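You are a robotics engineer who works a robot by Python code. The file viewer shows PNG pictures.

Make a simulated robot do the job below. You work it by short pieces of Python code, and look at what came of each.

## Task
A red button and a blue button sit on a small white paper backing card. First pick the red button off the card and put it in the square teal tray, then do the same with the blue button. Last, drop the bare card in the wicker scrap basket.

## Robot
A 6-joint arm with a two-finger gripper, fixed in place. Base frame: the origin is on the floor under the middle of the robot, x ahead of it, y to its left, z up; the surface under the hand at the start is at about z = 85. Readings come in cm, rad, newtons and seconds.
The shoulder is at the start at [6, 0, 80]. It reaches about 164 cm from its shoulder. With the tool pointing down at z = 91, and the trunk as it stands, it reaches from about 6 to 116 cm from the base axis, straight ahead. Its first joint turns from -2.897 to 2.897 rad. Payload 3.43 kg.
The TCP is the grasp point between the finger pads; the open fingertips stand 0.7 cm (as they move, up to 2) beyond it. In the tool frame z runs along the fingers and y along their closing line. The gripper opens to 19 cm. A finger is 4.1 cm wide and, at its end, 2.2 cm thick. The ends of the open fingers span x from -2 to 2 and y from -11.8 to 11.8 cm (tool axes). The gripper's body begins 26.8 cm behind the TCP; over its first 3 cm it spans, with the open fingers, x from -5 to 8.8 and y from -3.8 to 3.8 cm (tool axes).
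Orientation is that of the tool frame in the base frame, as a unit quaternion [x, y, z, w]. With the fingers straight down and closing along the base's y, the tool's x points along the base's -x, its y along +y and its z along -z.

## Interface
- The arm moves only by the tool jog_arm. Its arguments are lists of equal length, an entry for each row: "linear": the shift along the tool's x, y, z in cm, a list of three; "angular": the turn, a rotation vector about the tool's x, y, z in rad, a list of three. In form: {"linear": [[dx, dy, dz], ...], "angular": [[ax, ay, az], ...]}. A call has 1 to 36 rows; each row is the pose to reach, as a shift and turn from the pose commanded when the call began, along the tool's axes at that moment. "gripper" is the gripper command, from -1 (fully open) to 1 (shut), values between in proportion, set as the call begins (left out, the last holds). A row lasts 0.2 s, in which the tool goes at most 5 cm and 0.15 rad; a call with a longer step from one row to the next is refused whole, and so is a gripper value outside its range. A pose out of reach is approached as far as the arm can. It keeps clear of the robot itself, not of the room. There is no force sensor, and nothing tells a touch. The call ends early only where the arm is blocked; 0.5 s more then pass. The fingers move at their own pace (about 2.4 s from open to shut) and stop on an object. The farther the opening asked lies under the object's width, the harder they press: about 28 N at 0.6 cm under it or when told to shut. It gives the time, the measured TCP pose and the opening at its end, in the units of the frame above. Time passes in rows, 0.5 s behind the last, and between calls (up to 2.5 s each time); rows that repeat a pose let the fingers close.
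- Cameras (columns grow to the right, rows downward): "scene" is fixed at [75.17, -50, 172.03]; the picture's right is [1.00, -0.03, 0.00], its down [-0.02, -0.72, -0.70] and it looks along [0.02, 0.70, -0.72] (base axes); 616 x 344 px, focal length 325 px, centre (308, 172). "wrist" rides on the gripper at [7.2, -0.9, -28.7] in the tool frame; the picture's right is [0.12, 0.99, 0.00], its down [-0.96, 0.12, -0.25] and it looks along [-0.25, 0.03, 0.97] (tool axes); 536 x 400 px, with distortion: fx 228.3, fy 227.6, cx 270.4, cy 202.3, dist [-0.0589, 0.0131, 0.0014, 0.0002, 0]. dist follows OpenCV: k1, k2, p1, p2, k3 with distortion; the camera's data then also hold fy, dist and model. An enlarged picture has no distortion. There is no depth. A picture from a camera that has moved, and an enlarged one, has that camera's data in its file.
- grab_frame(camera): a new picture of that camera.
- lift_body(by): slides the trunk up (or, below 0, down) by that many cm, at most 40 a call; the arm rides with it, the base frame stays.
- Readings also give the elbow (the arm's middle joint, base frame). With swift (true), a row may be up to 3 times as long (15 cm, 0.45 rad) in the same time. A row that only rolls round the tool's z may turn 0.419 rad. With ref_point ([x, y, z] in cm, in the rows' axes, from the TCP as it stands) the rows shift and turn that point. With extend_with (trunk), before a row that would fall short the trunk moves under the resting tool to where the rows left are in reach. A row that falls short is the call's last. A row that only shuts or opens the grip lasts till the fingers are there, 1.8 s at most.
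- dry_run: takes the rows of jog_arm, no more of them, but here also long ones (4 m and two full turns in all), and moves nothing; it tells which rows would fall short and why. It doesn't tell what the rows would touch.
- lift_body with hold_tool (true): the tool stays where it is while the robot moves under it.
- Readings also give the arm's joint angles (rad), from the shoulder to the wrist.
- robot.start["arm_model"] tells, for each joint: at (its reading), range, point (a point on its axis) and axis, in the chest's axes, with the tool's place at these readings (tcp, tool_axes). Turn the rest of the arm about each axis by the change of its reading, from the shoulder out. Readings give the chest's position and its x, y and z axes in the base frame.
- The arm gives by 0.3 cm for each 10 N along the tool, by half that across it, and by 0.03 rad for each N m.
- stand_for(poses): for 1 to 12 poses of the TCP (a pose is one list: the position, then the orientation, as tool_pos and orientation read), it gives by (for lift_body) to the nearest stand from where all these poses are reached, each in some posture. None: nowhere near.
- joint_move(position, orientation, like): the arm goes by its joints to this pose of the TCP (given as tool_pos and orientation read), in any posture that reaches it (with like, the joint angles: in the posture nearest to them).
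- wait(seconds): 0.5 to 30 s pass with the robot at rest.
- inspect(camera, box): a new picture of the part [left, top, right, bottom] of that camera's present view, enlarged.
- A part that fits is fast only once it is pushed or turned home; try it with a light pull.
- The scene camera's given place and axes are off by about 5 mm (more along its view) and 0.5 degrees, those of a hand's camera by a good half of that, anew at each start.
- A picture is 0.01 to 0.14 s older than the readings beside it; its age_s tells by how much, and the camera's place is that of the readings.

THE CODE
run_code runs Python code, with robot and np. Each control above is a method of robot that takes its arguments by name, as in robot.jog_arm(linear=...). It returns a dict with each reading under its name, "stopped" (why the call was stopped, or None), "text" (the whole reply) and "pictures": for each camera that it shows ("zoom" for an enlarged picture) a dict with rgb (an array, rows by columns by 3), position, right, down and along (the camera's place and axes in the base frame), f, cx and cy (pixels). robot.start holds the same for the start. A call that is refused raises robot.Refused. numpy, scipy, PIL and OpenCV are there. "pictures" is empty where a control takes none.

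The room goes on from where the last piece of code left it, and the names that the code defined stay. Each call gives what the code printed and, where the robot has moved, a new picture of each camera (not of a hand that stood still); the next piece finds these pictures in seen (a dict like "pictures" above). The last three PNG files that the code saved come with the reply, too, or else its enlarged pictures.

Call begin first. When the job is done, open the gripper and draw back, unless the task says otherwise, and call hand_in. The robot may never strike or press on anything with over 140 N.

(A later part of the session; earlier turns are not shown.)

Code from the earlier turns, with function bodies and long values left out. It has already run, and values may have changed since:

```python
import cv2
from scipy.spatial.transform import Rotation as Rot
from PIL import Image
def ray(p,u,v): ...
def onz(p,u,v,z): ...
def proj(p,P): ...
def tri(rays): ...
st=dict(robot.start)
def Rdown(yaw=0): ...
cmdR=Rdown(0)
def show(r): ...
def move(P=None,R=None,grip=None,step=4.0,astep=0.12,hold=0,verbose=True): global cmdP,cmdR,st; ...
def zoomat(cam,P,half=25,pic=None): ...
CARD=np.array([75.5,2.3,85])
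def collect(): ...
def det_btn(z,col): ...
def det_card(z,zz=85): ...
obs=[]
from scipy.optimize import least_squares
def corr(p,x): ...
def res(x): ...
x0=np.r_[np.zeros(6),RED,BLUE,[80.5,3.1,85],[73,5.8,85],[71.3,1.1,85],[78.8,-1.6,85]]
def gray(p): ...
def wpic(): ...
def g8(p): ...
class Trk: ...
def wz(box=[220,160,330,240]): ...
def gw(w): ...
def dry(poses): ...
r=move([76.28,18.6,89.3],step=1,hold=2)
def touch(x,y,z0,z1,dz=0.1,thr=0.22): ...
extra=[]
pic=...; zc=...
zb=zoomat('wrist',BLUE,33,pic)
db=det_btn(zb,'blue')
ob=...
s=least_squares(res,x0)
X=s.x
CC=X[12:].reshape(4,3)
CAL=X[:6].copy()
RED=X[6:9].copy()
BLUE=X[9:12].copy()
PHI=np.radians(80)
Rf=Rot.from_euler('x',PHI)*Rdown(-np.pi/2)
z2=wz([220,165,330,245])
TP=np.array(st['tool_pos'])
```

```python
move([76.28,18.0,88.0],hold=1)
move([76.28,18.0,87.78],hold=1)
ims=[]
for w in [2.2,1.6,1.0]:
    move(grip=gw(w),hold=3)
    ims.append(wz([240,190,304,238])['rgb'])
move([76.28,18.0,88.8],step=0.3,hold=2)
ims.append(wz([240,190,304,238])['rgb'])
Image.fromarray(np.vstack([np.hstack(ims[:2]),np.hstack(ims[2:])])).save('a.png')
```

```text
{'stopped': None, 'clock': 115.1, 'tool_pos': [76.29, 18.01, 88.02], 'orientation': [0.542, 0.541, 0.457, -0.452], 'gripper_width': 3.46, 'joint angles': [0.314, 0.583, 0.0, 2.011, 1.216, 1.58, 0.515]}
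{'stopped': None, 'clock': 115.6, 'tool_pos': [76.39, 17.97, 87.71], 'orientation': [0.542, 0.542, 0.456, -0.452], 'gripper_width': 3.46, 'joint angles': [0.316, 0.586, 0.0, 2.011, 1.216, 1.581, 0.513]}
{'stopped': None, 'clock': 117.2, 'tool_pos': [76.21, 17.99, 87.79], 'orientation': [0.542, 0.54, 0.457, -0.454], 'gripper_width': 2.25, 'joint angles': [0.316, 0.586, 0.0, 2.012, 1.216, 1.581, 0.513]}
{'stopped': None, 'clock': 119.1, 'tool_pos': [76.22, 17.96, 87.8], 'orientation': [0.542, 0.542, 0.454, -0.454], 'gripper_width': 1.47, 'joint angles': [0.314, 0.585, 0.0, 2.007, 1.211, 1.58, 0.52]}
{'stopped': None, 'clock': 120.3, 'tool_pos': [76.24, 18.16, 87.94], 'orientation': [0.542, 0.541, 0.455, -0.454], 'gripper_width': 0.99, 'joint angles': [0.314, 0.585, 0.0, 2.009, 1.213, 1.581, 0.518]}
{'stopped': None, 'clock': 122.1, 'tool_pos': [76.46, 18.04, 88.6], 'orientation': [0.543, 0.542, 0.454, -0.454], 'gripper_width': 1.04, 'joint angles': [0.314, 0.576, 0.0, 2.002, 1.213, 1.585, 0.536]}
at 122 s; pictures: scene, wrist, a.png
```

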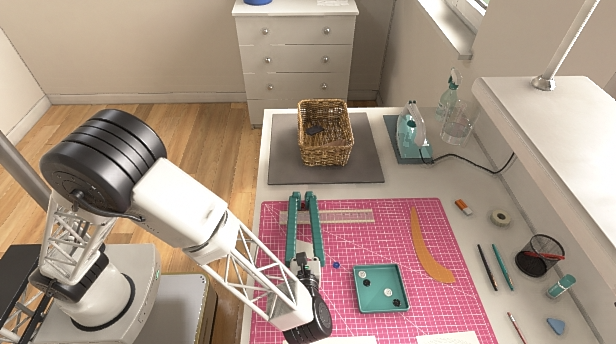

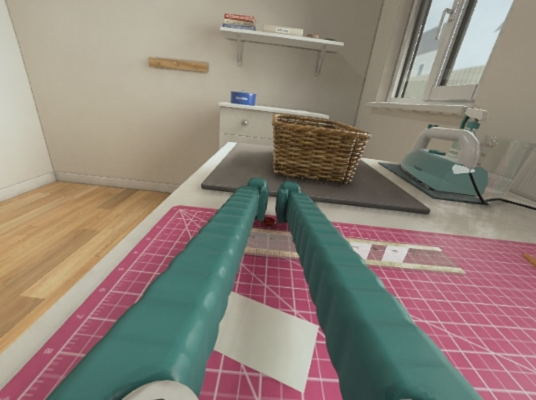

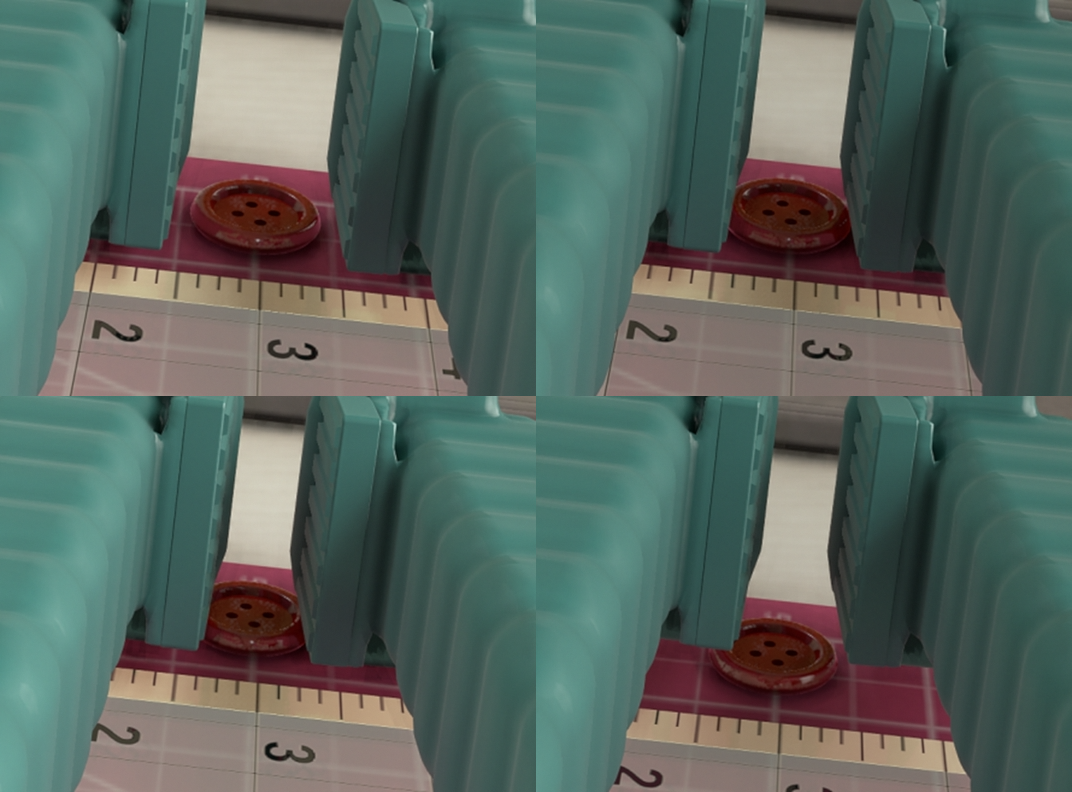

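```python
move(grip=gw(2.4),hold=3,verbose=False)
move([76.28,18.0,88.0],hold=1)
move([76.28,18.0,87.6],hold=1)
ims=[]
for w in [1.3,0.8,0.3]:
    move(grip=gw(w),hold=2)
    ims.append(wz([240,190,304,238])['rgb'])
move([76.28,18.0,88.8],step=0.3,hold=2)
ims.append(wz([240,190,304,238])['rgb'])
Image.fromarray(np.vstack([np.hstack(ims[:2]),np.hstack(ims[2:])])).save('a.png')
```

```text
{'stopped': None, 'clock': 124.2, 'tool_pos': [76.24, 18.18, 87.93], 'orientation': [0.543, 0.541, 0.454, -0.454], 'gripper_width': 2.35, 'joint angles': [0.314, 0.585, 0.0, 2.009, 1.213, 1.58, 0.52]}
{'stopped': None, 'clock': 124.7, 'tool_pos': [76.21, 18.0, 87.83], 'orientation': [0.543, 0.541, 0.455, -0.453], 'gripper_width': 2.35, 'joint angles': [0.312, 0.586, 0.0, 2.009, 1.213, 1.58, 0.518]}
{'stopped': None, 'clock': 126.7, 'tool_pos': [76.3, 18.0, 87.88], 'orientation': [0.541, 0.541, 0.456, -0.454], 'gripper_width': 2.64, 'joint angles': [0.312, 0.588, 0.0, 2.007, 1.216, 1.581, 0.517]}
{'stopped': None, 'clock': 127.8, 'tool_pos': [76.24, 18.08, 87.83], 'orientation': [0.54, 0.54, 0.457, -0.456], 'gripper_width': 1.04, 'joint angles': [0.314, 0.588, 0.0, 2.011, 1.216, 1.585, 0.511]}
{'stopped': None, 'clock': 133.4, 'tool_pos': [76.2, 18.17, 88.14], 'orientation': [0.54, 0.541, 0.456, -0.455], 'gripper_width': 0.0, 'joint angles': [0.312, 0.586, 0.0, 2.009, 1.216, 1.585, 0.515]}
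{'stopped': None, 'clock': 134.9, 'tool_pos': [76.33, 18.18, 88.69], 'orientation': [0.541, 0.542, 0.454, -0.454], 'gripper_width': 0.06, 'joint angles': [0.314, 0.576, 0.0, 2.002, 1.213, 1.585, 0.531]}
at 135 s; pictures: scene, wrist, a.png
```

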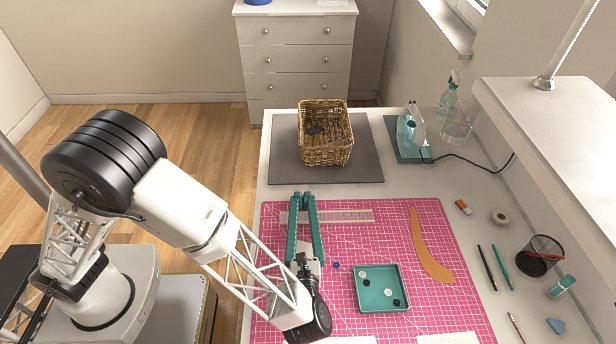

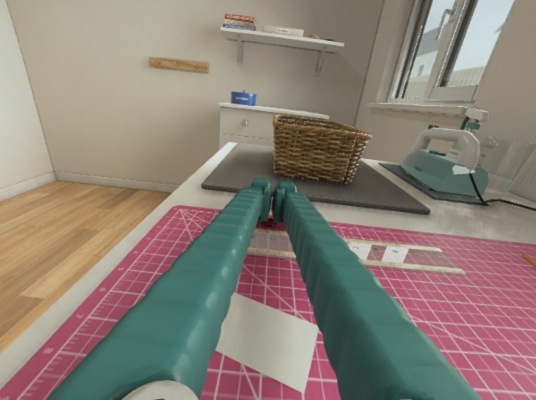

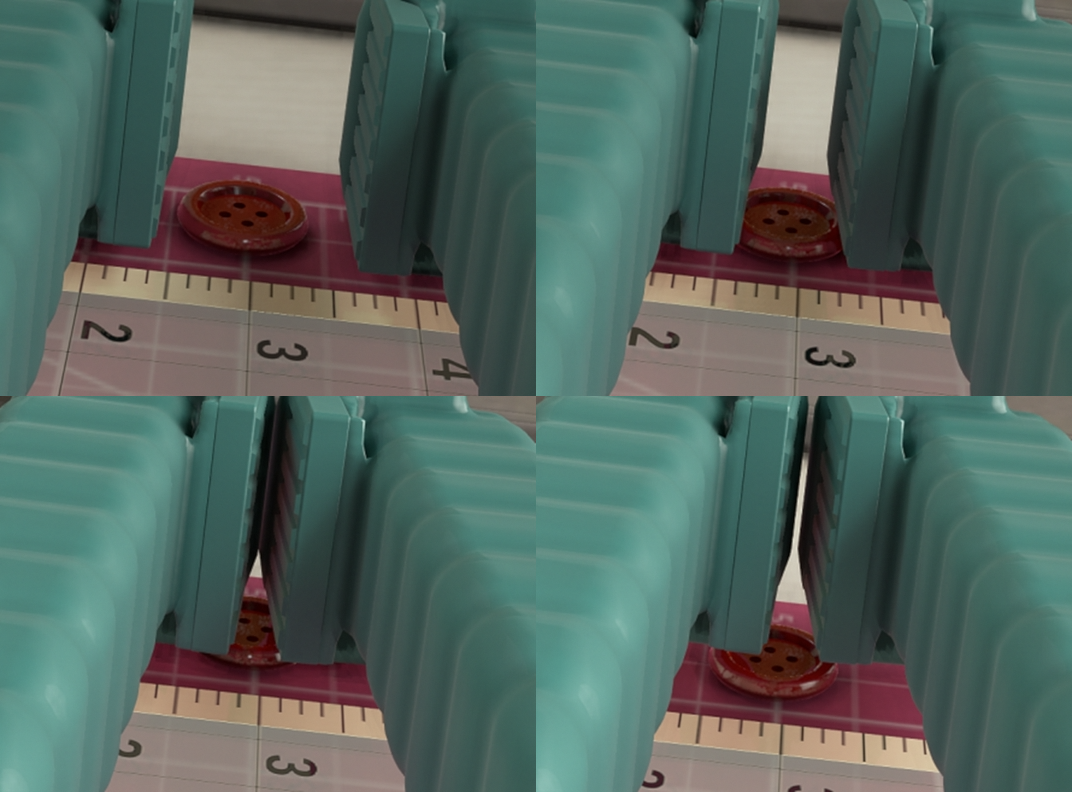

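```python
move([76.28,16,100],grip=gw(1.5),verbose=False)
def Rtilt(phi_deg,yaw=-np.pi/2):
    return Rdown(yaw)*Rot.from_euler('y',np.radians(phi_deg))
print((Rtilt(80).inv()*Rf).magnitude())
move([80,10,100],Rtilt(60),verbose=False)
sup={}
for ph in [60,45,30,15,0]:
    move([86,6,91],Rtilt(ph),verbose=False)
    move([86,6,88.7],step=1,verbose=False)
    z=88.5;zs=[];n=0
    while z>86.8:
        r=move([86,6,z],hold=1,verbose=False)
        if r['tool_pos'][2]-z>0.2: break
        z-=0.12
    zs.append(r['tool_pos'][2])
    for dx in [0.7,-0.7]:
        move([86+dx,6,z+0.9],verbose=False)
        r=move([86+dx,6,z],step=0.3,hold=1,verbose=False); zs.append(r['tool_pos'][2])
        move([86+dx,6,z+0.9],verbose=False)
    sup[ph]=zs;print(ph,round(z,2),zs,np.mean(zs).round(2))
move([86,6,95],verbose=False)
```

```text
1.2412670766236363e-16
60 87.78 [87.99, 87.88, 87.87] 87.91
45 87.66 [87.9, 87.88, 87.93] 87.9
30 87.54 [87.74, 87.77, 87.66] 87.72
15 87.3 [87.54, 87.58, 87.53] 87.55
0 87.06 [87.35, 87.32, 87.34] 87.34
at 199 s; pictures: scene, wrist
```

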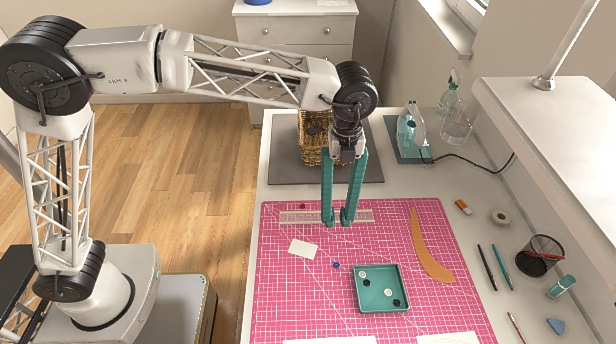

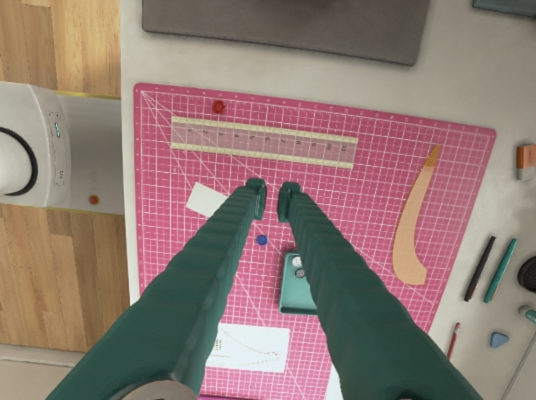

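```python
def det_red(z):
    im=z['rgb'].astype(float);R,G,B=im[...,0],im[...,1],im[...,2]
    m=((B<0.42*R)&(B<G*1.08+2)&(R>25)&(R>1.7*G)).astype(np.uint8)
    m=cv2.morphologyEx(m,cv2.MORPH_OPEN,np.ones((3,3),np.uint8))
    m=cv2.morphologyEx(m,cv2.MORPH_CLOSE,np.ones((9,9),np.uint8))
    cs,_=cv2.findContours(m,cv2.RETR_EXTERNAL,cv2.CHAIN_APPROX_NONE)
    c=cv2.convexHull(max(cs,key=cv2.contourArea));M=cv2.moments(c)
    return np.array([M['m10']/M['m00'],M['m01']/M['m00']])
def grid(ims,n=2,name='a.png'):
    ims=[i['rgb'] if isinstance(i,dict) else i for i in ims]
    h=max(i.shape[0] for i in ims);w=max(i.shape[1] for i in ims)
    ims=[np.pad(i,((0,h-i.shape[0]),(0,w-i.shape[1]),(0,0))) for i in ims]
    while len(ims)%n: ims.append(np.zeros_like(ims[0]))
    Image.fromarray(np.vstack([np.hstack(ims[i:i+n]) for i in range(0,len(ims),n)])).save(name)
move([76.2,18.4,95],grip=gw(3.5),verbose=False)
move([76.2,18.4,92],Rtilt(60),verbose=False)
# lowest corner at tool (-2.28,.,1.4)
off=Rtilt(60).apply([-2.0,0,1.2]);print(off)
yb=18.5-off[1]
move([76.2,yb,88.8],step=1,hold=1,verbose=False)
move([76.2,yb,87.95],step=0.3,hold=2)
ims=[wz([240,186,304,234])]
move([78.2,yb,87.95],step=0.25,hold=2); ims.append(wz([240,186,304,234]))
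move([74.2,yb,87.95],step=0.25,hold=2); ims.append(wz([240,186,304,234]))
move([74.9,yb,87.95],step=0.25,hold=2); ims.append(wz([240,186,304,234]))
grid(ims);print(ims[0]['f'])
```

```text
[ 3.33066907e-17  3.92304845e-02 -2.33205081e+00]
{'stopped': None, 'clock': 205.2, 'tool_pos': [76.17, 18.49, 87.93], 'orientation': [0.612, 0.611, 0.354, -0.354], 'gripper_width': 3.48, 'joint angles': [0.244, 0.426, 0.0, 1.955, 1.038, 1.351, 0.756]}
{'stopped': None, 'clock': 207.4, 'tool_pos': [78.19, 18.62, 88.0], 'orientation': [0.612, 0.612, 0.353, -0.355], 'gripper_width': 3.48, 'joint angles': [0.237, 0.445, 0.0, 1.918, 1.038, 1.356, 0.775]}
{'stopped': None, 'clock': 211.1, 'tool_pos': [74.12, 18.39, 87.94], 'orientation': [0.612, 0.612, 0.354, -0.354], 'gripper_width': 3.48, 'joint angles': [0.253, 0.403, 0.0, 1.997, 1.038, 1.346, 0.737]}
{'stopped': None, 'clock': 212.2, 'tool_pos': [74.91, 18.39, 88.02], 'orientation': [0.612, 0.612, 0.354, -0.354], 'gripper_width': 3.48, 'joint angles': [0.248, 0.41, 0.0, 1.981, 1.038, 1.347, 0.744]}
1871.0
at 212 s; pictures: scene, wrist, a.png
```

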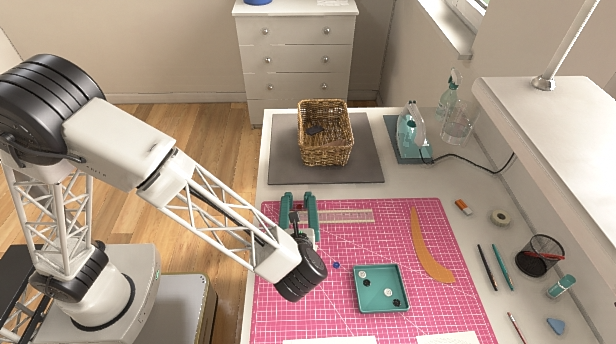

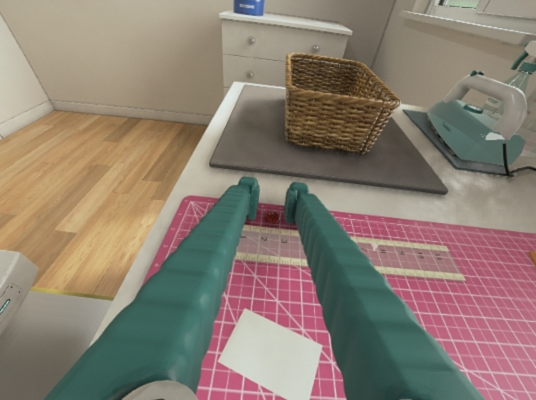

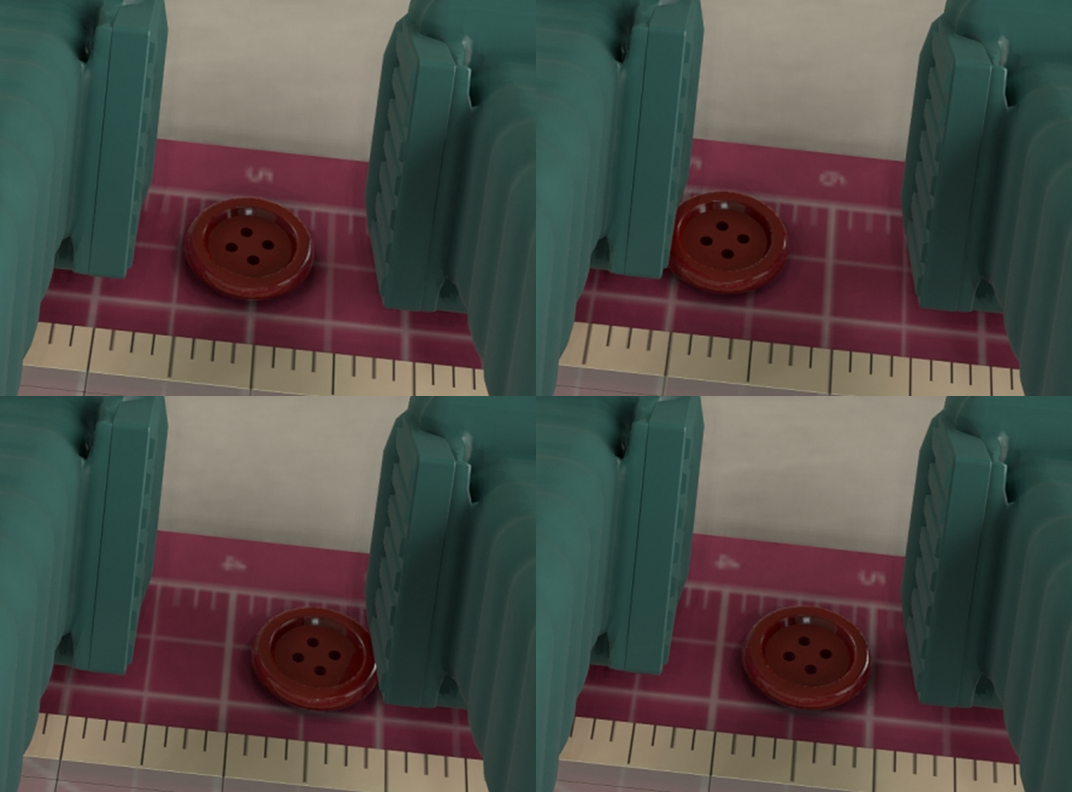

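```python
ims=[]
xb=75.2
for z in [87.86,88.08]:
    move([xb,yb,z],step=0.3,hold=1,verbose=False)
    move([xb+2.2,yb,z],step=0.25,hold=2); ims.append(wz([240,186,304,234]))
    move([xb-1.3,yb,z],step=0.25,hold=2); ims.append(wz([240,186,304,234]))
move([xb,yb,88.1],step=0.3,hold=1,verbose=False)
grid(ims)
```

```text
{'stopped': None, 'clock': 215.2, 'tool_pos': [77.41, 18.47, 87.92], 'orientation': [0.612, 0.612, 0.353, -0.355], 'gripper_width': 3.45, 'joint angles': [0.241, 0.438, 0.0, 1.932, 1.038, 1.356, 0.768]}
{'stopped': None, 'clock': 218.5, 'tool_pos': [73.98, 18.51, 87.93], 'orientation': [0.613, 0.611, 0.355, -0.354], 'gripper_width': 3.45, 'joint angles': [0.253, 0.401, 0.0, 2.002, 1.038, 1.344, 0.733]}
{'stopped': None, 'clock': 222.3, 'tool_pos': [77.35, 18.57, 88.04], 'orientation': [0.613, 0.611, 0.353, -0.355], 'gripper_width': 3.46, 'joint angles': [0.237, 0.438, 0.0, 1.93, 1.038, 1.356, 0.771]}
{'stopped': None, 'clock': 225.6, 'tool_pos': [73.9, 18.48, 88.02], 'orientation': [0.613, 0.611, 0.355, -0.353], 'gripper_width': 3.46, 'joint angles': [0.251, 0.398, 0.0, 2.002, 1.038, 1.346, 0.737]}
at 227 s; pictures: scene, wrist, a.png
```

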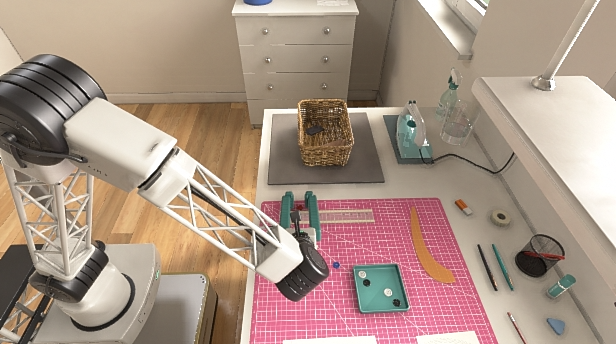

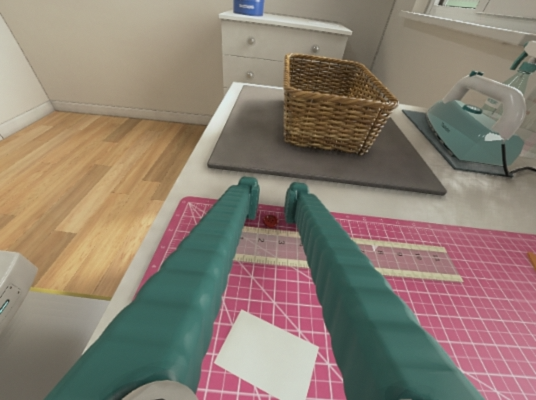

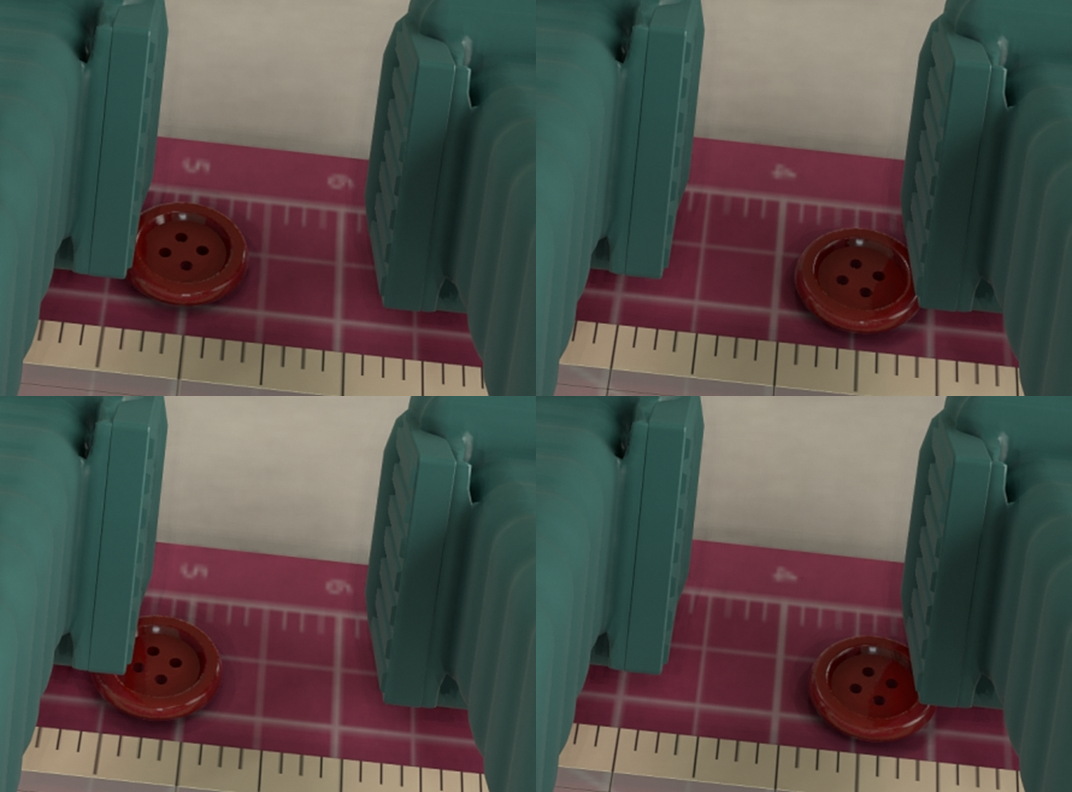

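```python
move([xb,yb,94],verbose=False)
move([72,14,96],Rdown(-np.pi/2),verbose=False)
move([66,11,92],hold=3)
pic=wpic()
zc=corr(zoomat('wrist',[64,20,85.3],33,pic),CAL)
zr=corr(zoomat('wrist',[75,18,85.3],33,pic),CAL)
zs=zoomat('scene',[64,20,85.3],14)
grid([zc,zr,zs])
```

```text
{'stopped': None, 'clock': 231.2, 'tool_pos': [65.97, 11.2, 91.89], 'orientation': [0.707, 0.707, 0.0, 0.001], 'gripper_width': 3.46, 'joint angles': [-0.187, 0.105, 0.0, 1.883, -0.003, 1.152, 1.759]}
at 231 s; pictures: scene, wrist, a.png
```

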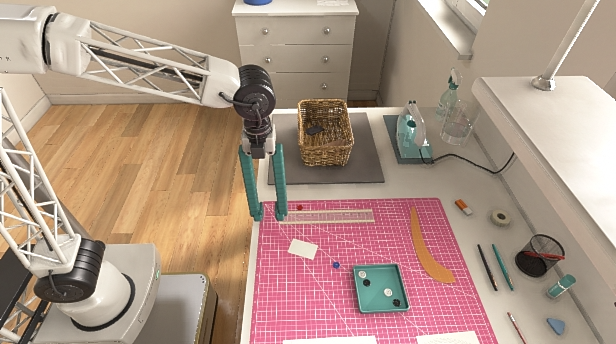

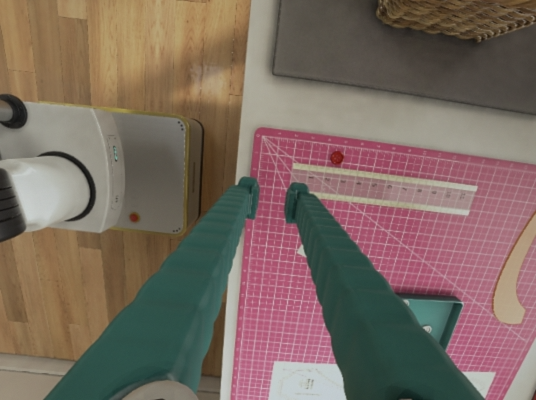

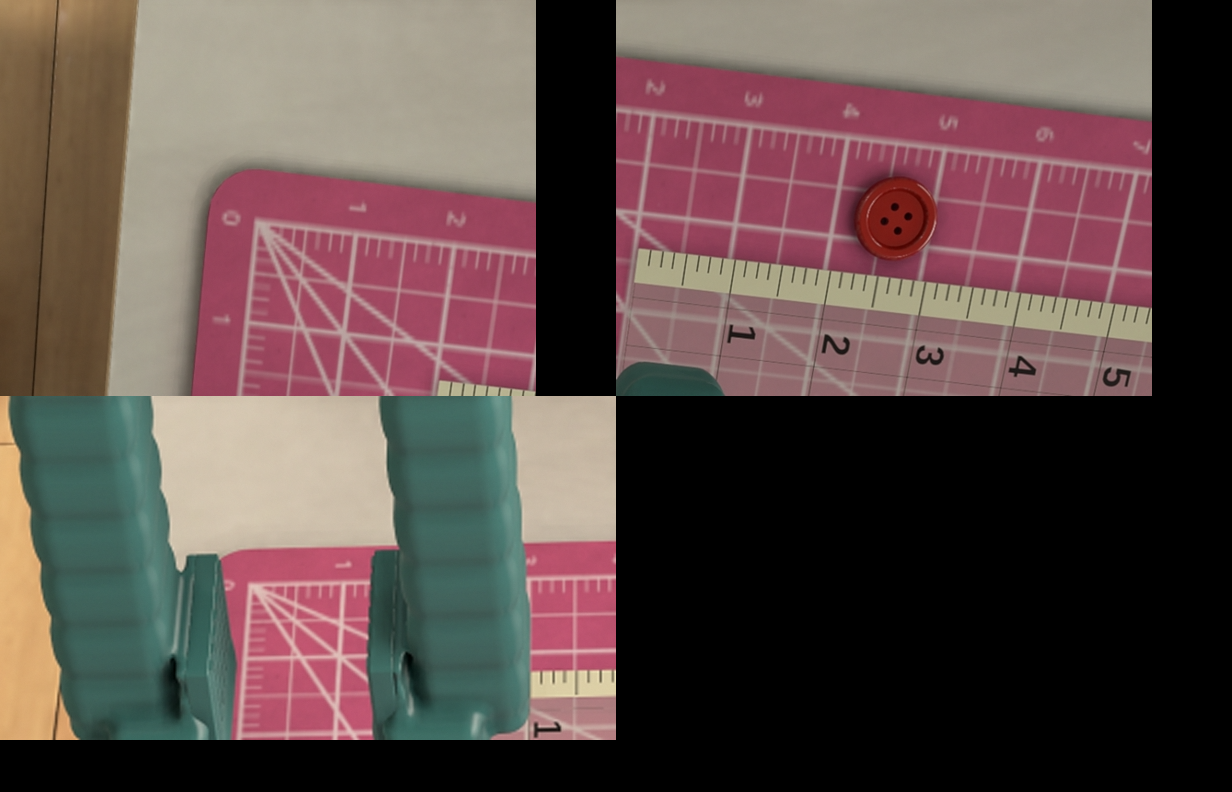

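```python
for n,uv,z in [('origin',(257,219),85.27),('left',(205,260),85.27),('left',(192,395),85.27),('top',(300,174),85.27),('top',(535,203),85.27),('apex',(222,180),85.27),('tedge',(138,0),85),('tedge',(107,395),85)]:
    print(n,onz(zc,*uv,z).round(2))
print('red',onz(zr,*det_red(zr),85.45), onz(zr,896-616,218,85.45))
print('ruler',onz(zr,640-616,249,85.55),onz(zr,1150-616,308,85.55))
def probe(x,y,z0=87.6,zmin=86.4):
    move([x,y,z0+0.6],step=1.5,verbose=False)
    z=z0
    while z>zmin:
        r=move([x,y,z],hold=1,verbose=False)
        if r['tool_pos'][2]-z>0.2: break
        z-=0.12
    out=r['tool_pos'];move([x,y,z0+0.8],verbose=False);return out
move([70,24,91],grip=gw(1.5),verbose=False)
print([probe(70+d,24.5,87.3) for d in [0,0.7,1.4]])
print([probe(67.5+d,8,87.6) for d in [0,0.5,-0.5]] if move([70,24,91],verbose=False) and move([67.5,8,91],verbose=False) else 0)
```

```text
origin [63.56 19.49 85.27]
left [62.34 18.33 85.27]
left [62.35 14.87 85.27]
top [64.52 20.71 85.27]
top [70.53 20.72 85.27]
apex [62.57 20.33 85.27]
tedge [60.06 24.3  85.  ]
tedge [60.1  14.57 85.  ]
red [75.23397682 17.6071434  85.45      ] [75.26584284 17.61729811 85.45      ]
ruler [68.76021817 16.04134957 85.55      ] [82.34292634 16.12326076 85.55      ]
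[[69.86, 24.56, 86.82], [70.7, 24.52, 86.95], [71.32, 24.55, 87.01]]
[[67.55, 8.0, 87.19], [67.97, 7.98, 87.28], [67.12, 8.05, 87.35]]
at 262 s; pictures: scene, wrist
```

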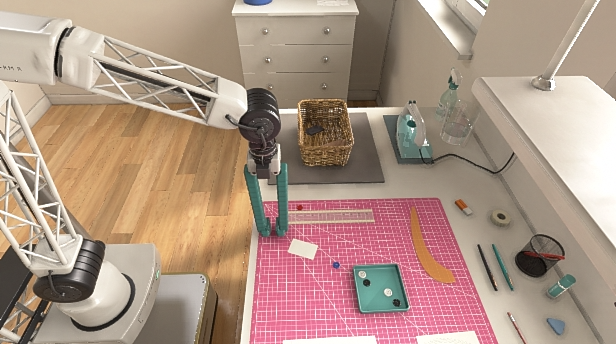

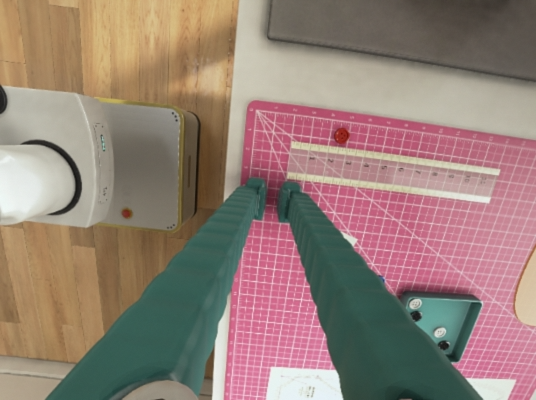

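```python
CORN=np.array([62.34,20.71]);DG=np.array([-1,1])/np.sqrt(2)
Ry=Rdown(np.radians(-93))
move([75.3,18.25,91],Ry,grip=gw(3.0),verbose=False)
move([75.3,18.25,88.3],step=1,hold=1,verbose=False)
move([75.3,18.25,87.33],step=0.3,hold=2)
ims=[wz()]
move([70,18.52,87.33],step=0.3,hold=2);ims.append(wz())
move([64.3,18.8,87.33],step=0.3,hold=2);ims.append(wz())
move([64.6,18.8,87.4],step=0.3,hold=1,verbose=False)
move([64.6,18.8,89],step=0.6,hold=2,verbose=False);ims.append(wz())
for z in ims: print(onz(z,*det_red(z),85.45).round(2))
grid(ims)
```

```text
{'stopped': None, 'clock': 266.0, 'tool_pos': [75.24, 18.3, 87.21], 'orientation': [0.724, 0.69, -0.001, 0.0], 'gripper_width': 2.94, 'joint angles': [-0.258, 0.272, 0.0, 1.749, 0.0, 1.124, 1.878]}
{'stopped': None, 'clock': 270.1, 'tool_pos': [70.09, 18.55, 87.32], 'orientation': [0.724, 0.69, -0.001, 0.0], 'gripper_width': 2.97, 'joint angles': [-0.283, 0.206, 0.0, 1.845, -0.002, 1.093, 1.904]}
{'stopped': None, 'clock': 274.6, 'tool_pos': [64.42, 18.84, 87.34], 'orientation': [0.724, 0.69, -0.001, 0.001], 'gripper_width': 2.97, 'joint angles': [-0.312, 0.134, 0.0, 1.941, -0.003, 1.068, 1.934]}
[75.34 17.65 85.45]
[70.69 17.86 85.45]
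[65.04 18.19 85.45]
[65.27 18.28 85.45]
at 276 s; pictures: scene, wrist, a.png
```

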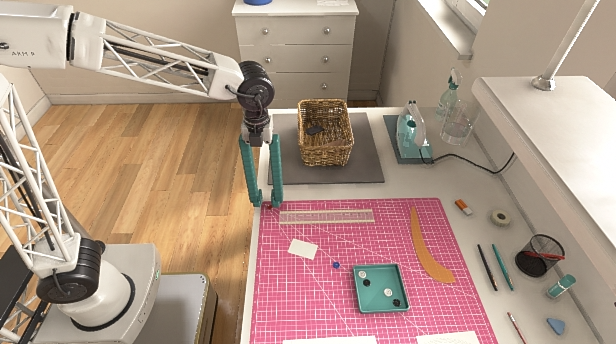

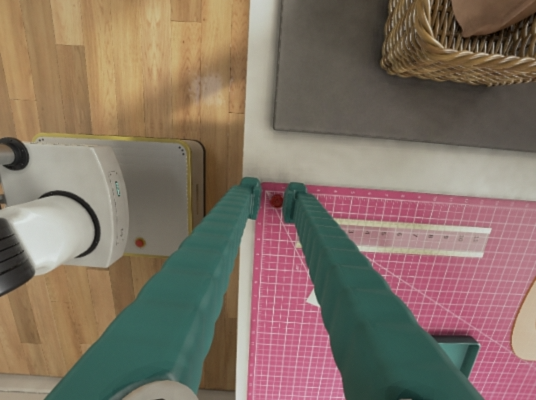

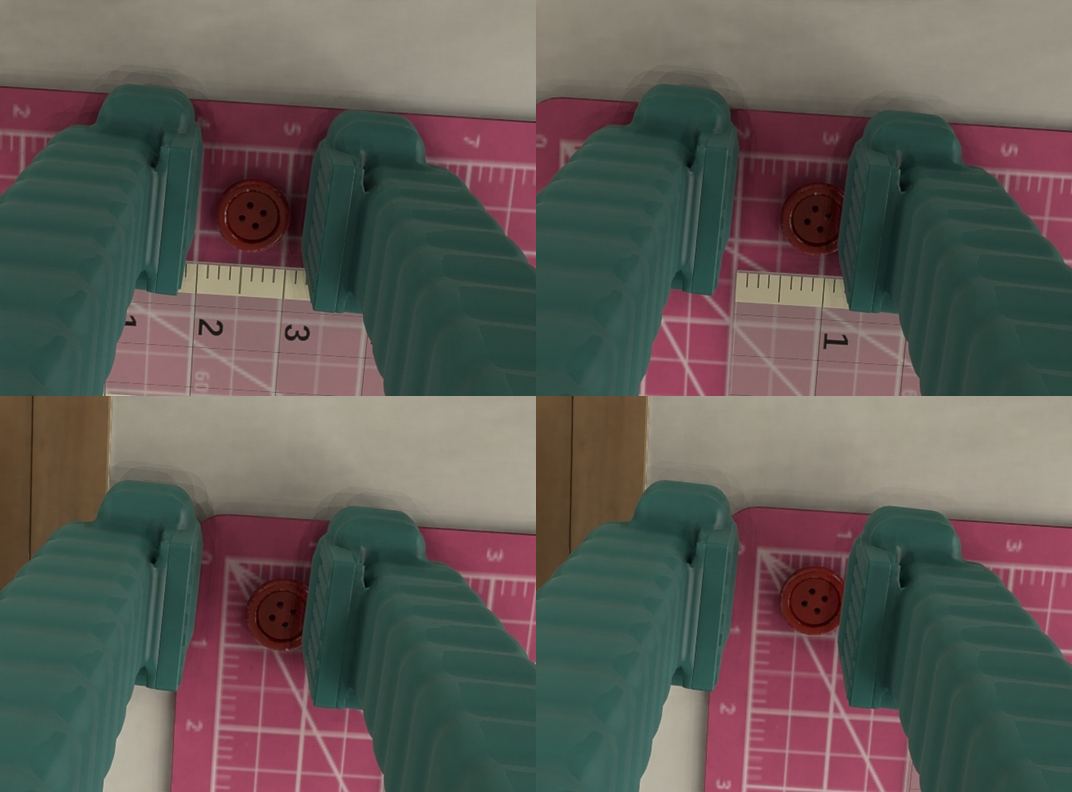

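```python
B=np.array([65.25,18.1]);TGT=CORN-DG*0.85;print(TGT)
u=(TGT-B)/np.linalg.norm(TGT-B);ang=np.arctan2(u[1],u[0]);print(np.degrees(ang))
Rp=Rdown(ang-np.pi/2-np.pi)
move([*B,89],Rp,hold=1,verbose=False)
move([*B,87.33],step=0.3,hold=1)
ims=[wz()]
H=TGT+u*(0.82-0.5)
move([*H,87.33],step=0.2,hold=2);ims.append(wz())
move([*(H-u*0.5),87.4],step=0.3,verbose=False)
move([*(H-u*0.5),90],step=0.8,verbose=False)
def lookcorner():
    move([66.0,17.0,90.5],Rdown(-np.pi/4),hold=3,verbose=False)
    return corr(zoomat('wrist',[63,20,85.3],30),CAL)
zc=lookcorner();ims.append(zc)
grid(ims);print(onz(zc,*det_red(zc),85.45))
```

```text
[62.94104076 20.10895924]
138.9744048162052
{'stopped': None, 'clock': 279.7, 'tool_pos': [65.24, 18.28, 87.4], 'orientation': [0.91, 0.415, -0.001, 0.0], 'gripper_width': 2.95, 'joint angles': [-0.298, 0.143, 0.0, 1.93, 0.0, 1.07, 2.583]}
{'stopped': None, 'clock': 283.6, 'tool_pos': [62.57, 20.46, 87.27], 'orientation': [0.91, 0.414, 0.0, 0.001], 'gripper_width': 3.0, 'joint angles': [-0.347, 0.12, 0.0, 1.96, -0.002, 1.061, 2.634]}
[63.43488334 19.73696466 85.45      ]
at 289 s; pictures: scene, wrist, a.png
```

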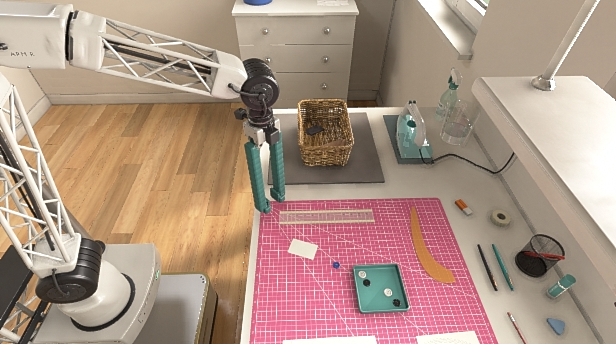

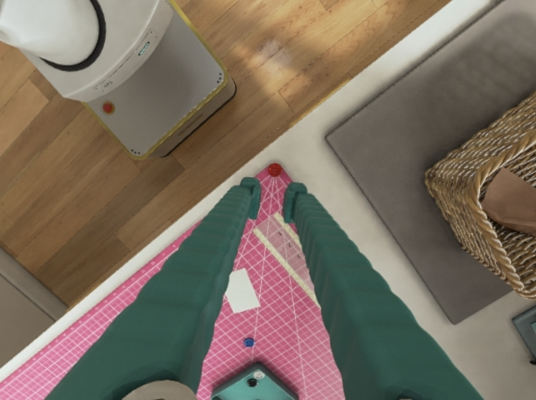

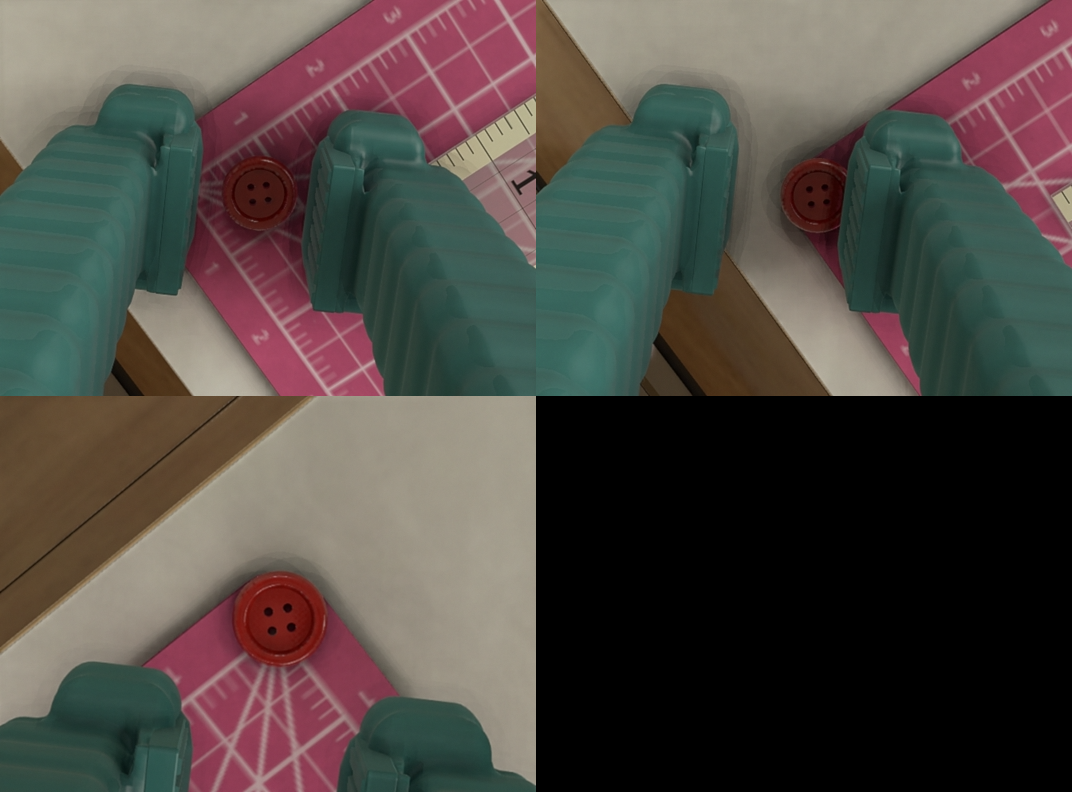

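```python
Rp=Rdown(np.radians(-135))
B=CORN-DG*1.5
move([*(B+DG*0.2),90],Rp,hold=1,verbose=False)
move([*(B+DG*0.2),87.33],step=0.4,hold=1)
H=CORN-DG*0.9+DG*0.9
move([*H,87.33],step=0.12,hold=2);ims=[wz()]
move([*(H-DG*0.5),87.4],step=0.3,verbose=False)
move([*(H-DG*0.5),90],step=0.8,verbose=False)
zc=lookcorner();ims.append(zc)
grid(ims);print(onz(zc,*det_red(zc),85.45))
```

```text
{'stopped': None, 'clock': 293.9, 'tool_pos': [63.32, 19.91, 87.27], 'orientation': [0.924, 0.383, 0.001, 0.002], 'gripper_width': 2.97, 'joint angles': [-0.337, 0.126, 0.0, 1.955, -0.005, 1.063, 2.693]}
{'stopped': None, 'clock': 296.6, 'tool_pos': [62.21, 20.67, 87.45], 'orientation': [0.924, 0.383, 0.001, 0.003], 'gripper_width': 2.97, 'joint angles': [-0.356, 0.117, 0.0, 1.963, -0.007, 1.061, 2.714]}
[62.96384423 20.16345158 85.45      ]
at 302 s; pictures: scene, wrist, a.png
```

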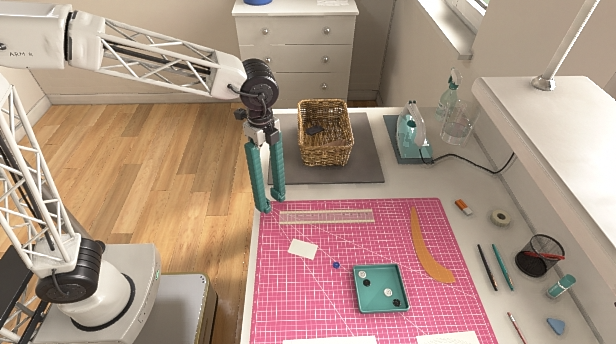

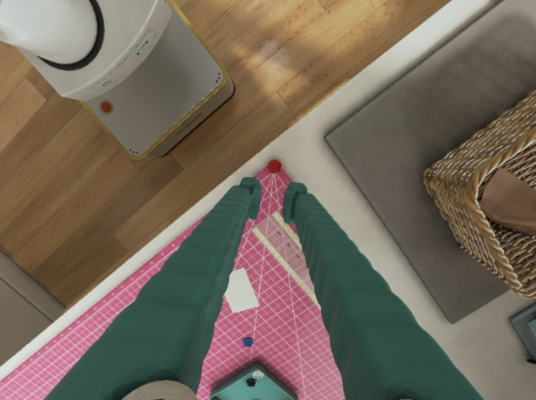

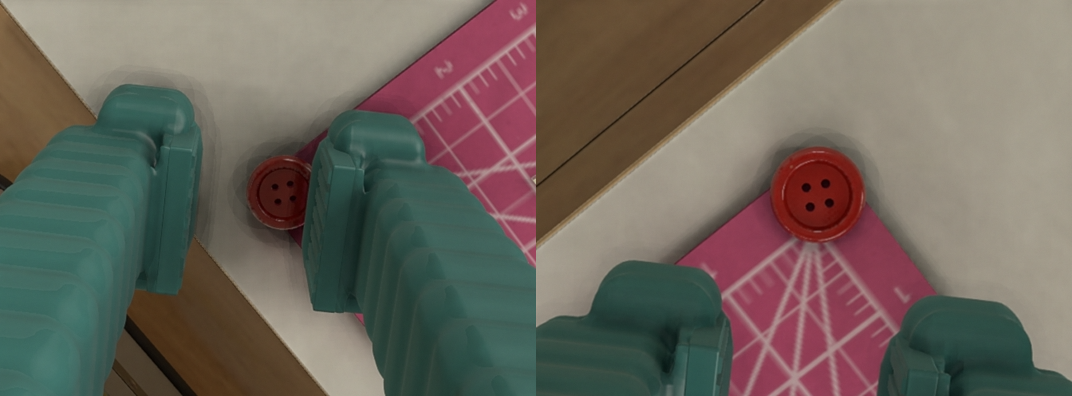

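```python
Rg=Rdown(-np.pi/4)
H=np.array([62.96,20.16])+DG*1.2
move([*H,89],Rg,grip=gw(3.3),step=1.5,hold=2,verbose=False)
move([*H,87.6],step=0.5,hold=1,verbose=False)
move([*H,87.0],step=0.2,hold=2)
z2=wz();p=onz(z2,*det_red(z2),85.45);print(p, cmdR.inv().apply(p-np.array(st['tool_pos'])))
z1=zoomat('scene',[63,20,86],16)
```

```text
{'stopped': None, 'clock': 305.6, 'tool_pos': [62.16, 21.11, 86.97], 'orientation': [0.381, 0.924, 0.001, 0.001], 'gripper_width': 3.27, 'joint angles': [-0.358, 0.115, 0.0, 1.972, 0.002, 1.051, 1.14]}
[62.96237908 20.07971584 85.45      ] [-1.29588861 -0.16115323  1.52      ]
at 306 s; pictures: scene, wrist, 455_zoom.png, 457_zoom.png
```

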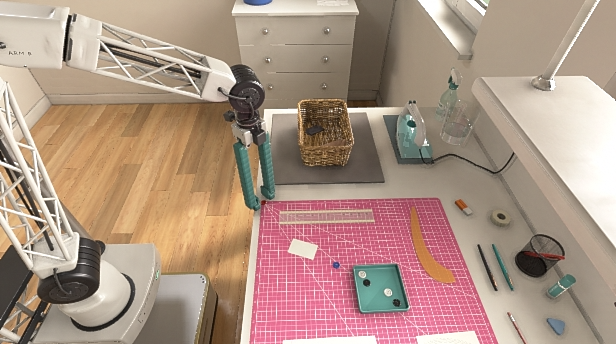

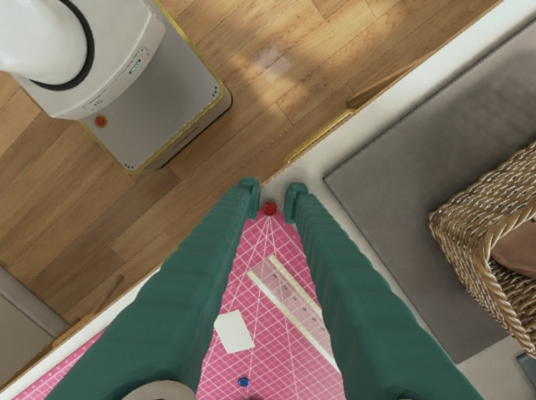

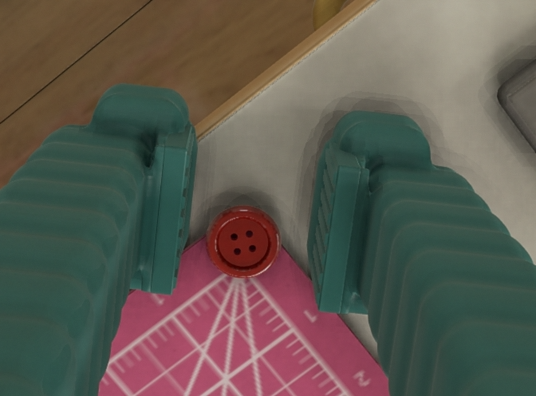

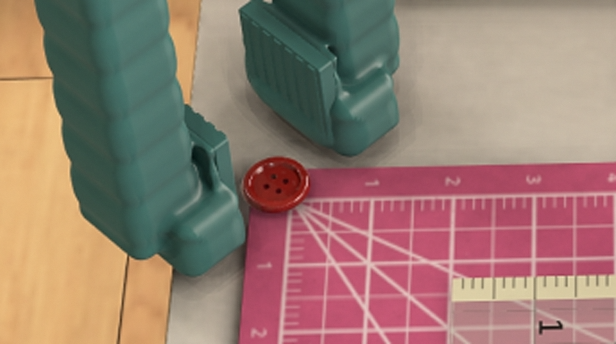

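```python
H=H+np.array([-0.07,-0.07])
move([*H,87.0],hold=1,verbose=False)
ims=[]
move(grip=gw(2.3),hold=3);ims.append(wz([240,186,304,234]))
move(grip=gw(1.55),hold=3);ims.append(wz([240,186,304,234]))
move([*H,88.3],step=0.3,hold=2);ims.append(wz([240,186,304,234]))
ims.append(zoomat('scene',[63,20,86],16))
grid(ims)
```

```text
{'stopped': None, 'clock': 308.3, 'tool_pos': [61.93, 20.97, 87.05], 'orientation': [0.381, 0.924, 0.001, 0.001], 'gripper_width': 2.3, 'joint angles': [-0.358, 0.115, 0.0, 1.974, 0.002, 1.049, 1.14]}
{'stopped': None, 'clock': 310.1, 'tool_pos': [62.17, 21.1, 87.27], 'orientation': [0.381, 0.925, 0.002, 0.001], 'gripper_width': 1.62, 'joint angles': [-0.36, 0.113, 0.0, 1.97, 0.002, 1.052, 1.14]}
{'stopped': None, 'clock': 311.6, 'tool_pos': [61.93, 21.09, 88.26], 'orientation': [0.381, 0.924, 0.001, 0.0], 'gripper_width': 1.61, 'joint angles': [-0.358, 0.108, 0.0, 1.955, 0.002, 1.077, 1.14]}
at 312 s; pictures: scene, wrist, a.png
```

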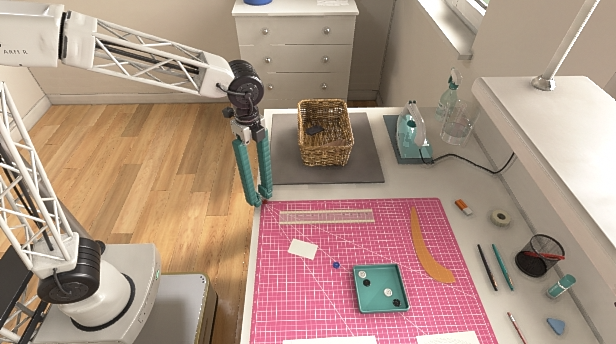

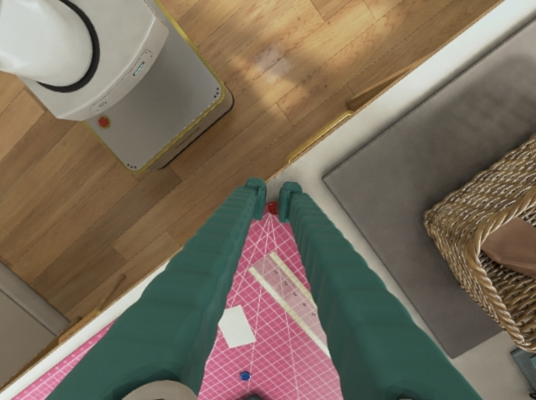

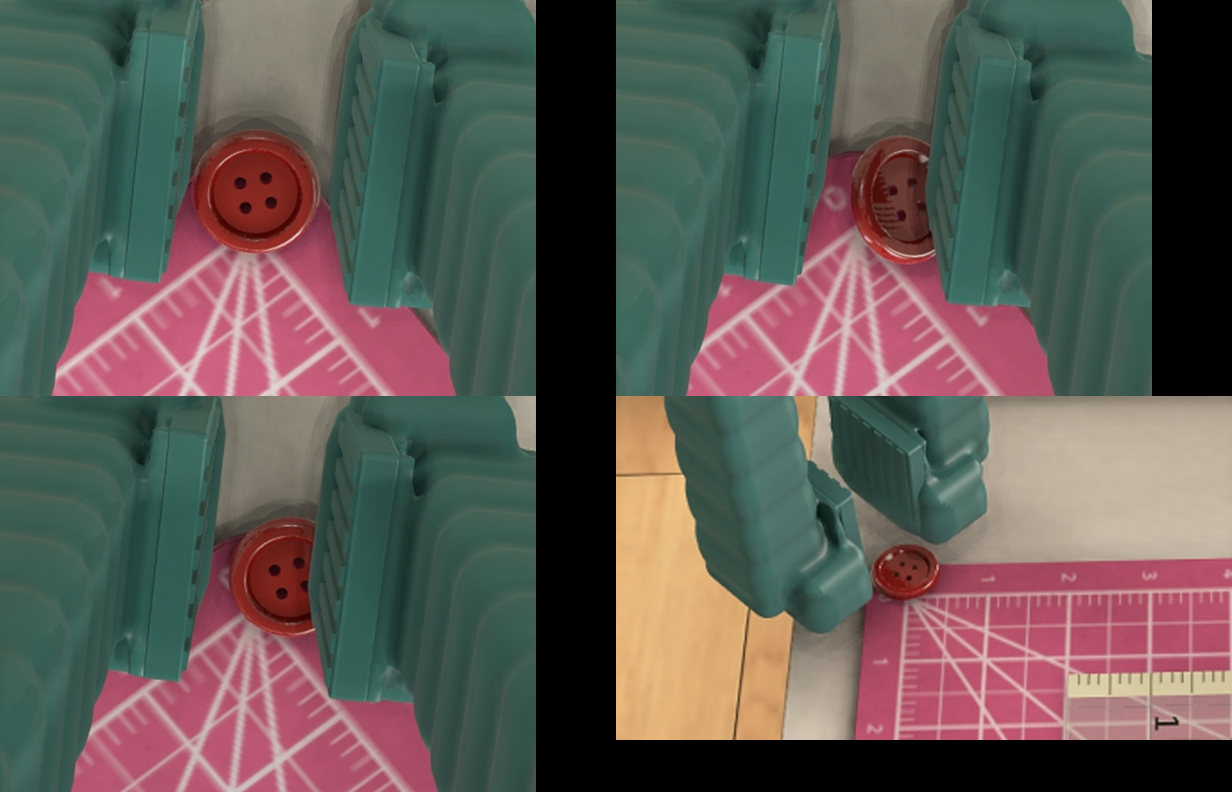

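```python
move([*H,90.5],step=0.8,verbose=False)
move(grip=gw(3.0),verbose=False)
zc=lookcorner()
zs=zoomat('scene',[63,20,85.3],14)
move([63.5,15,91],Rdown(-np.pi/2),hold=3,verbose=False)
zd=corr(zoomat('wrist',[63,20,85.3],30),CAL)
grid([zc,zd,zs]);print(onz(zc,*det_red(zc),85.45),onz(zd,*det_red(zd),85.45))
```

```text
[63.30369172 20.31868768 85.45      ] [63.47937589 20.40314583 85.45      ]
at 317 s; pictures: scene, wrist, a.png
```

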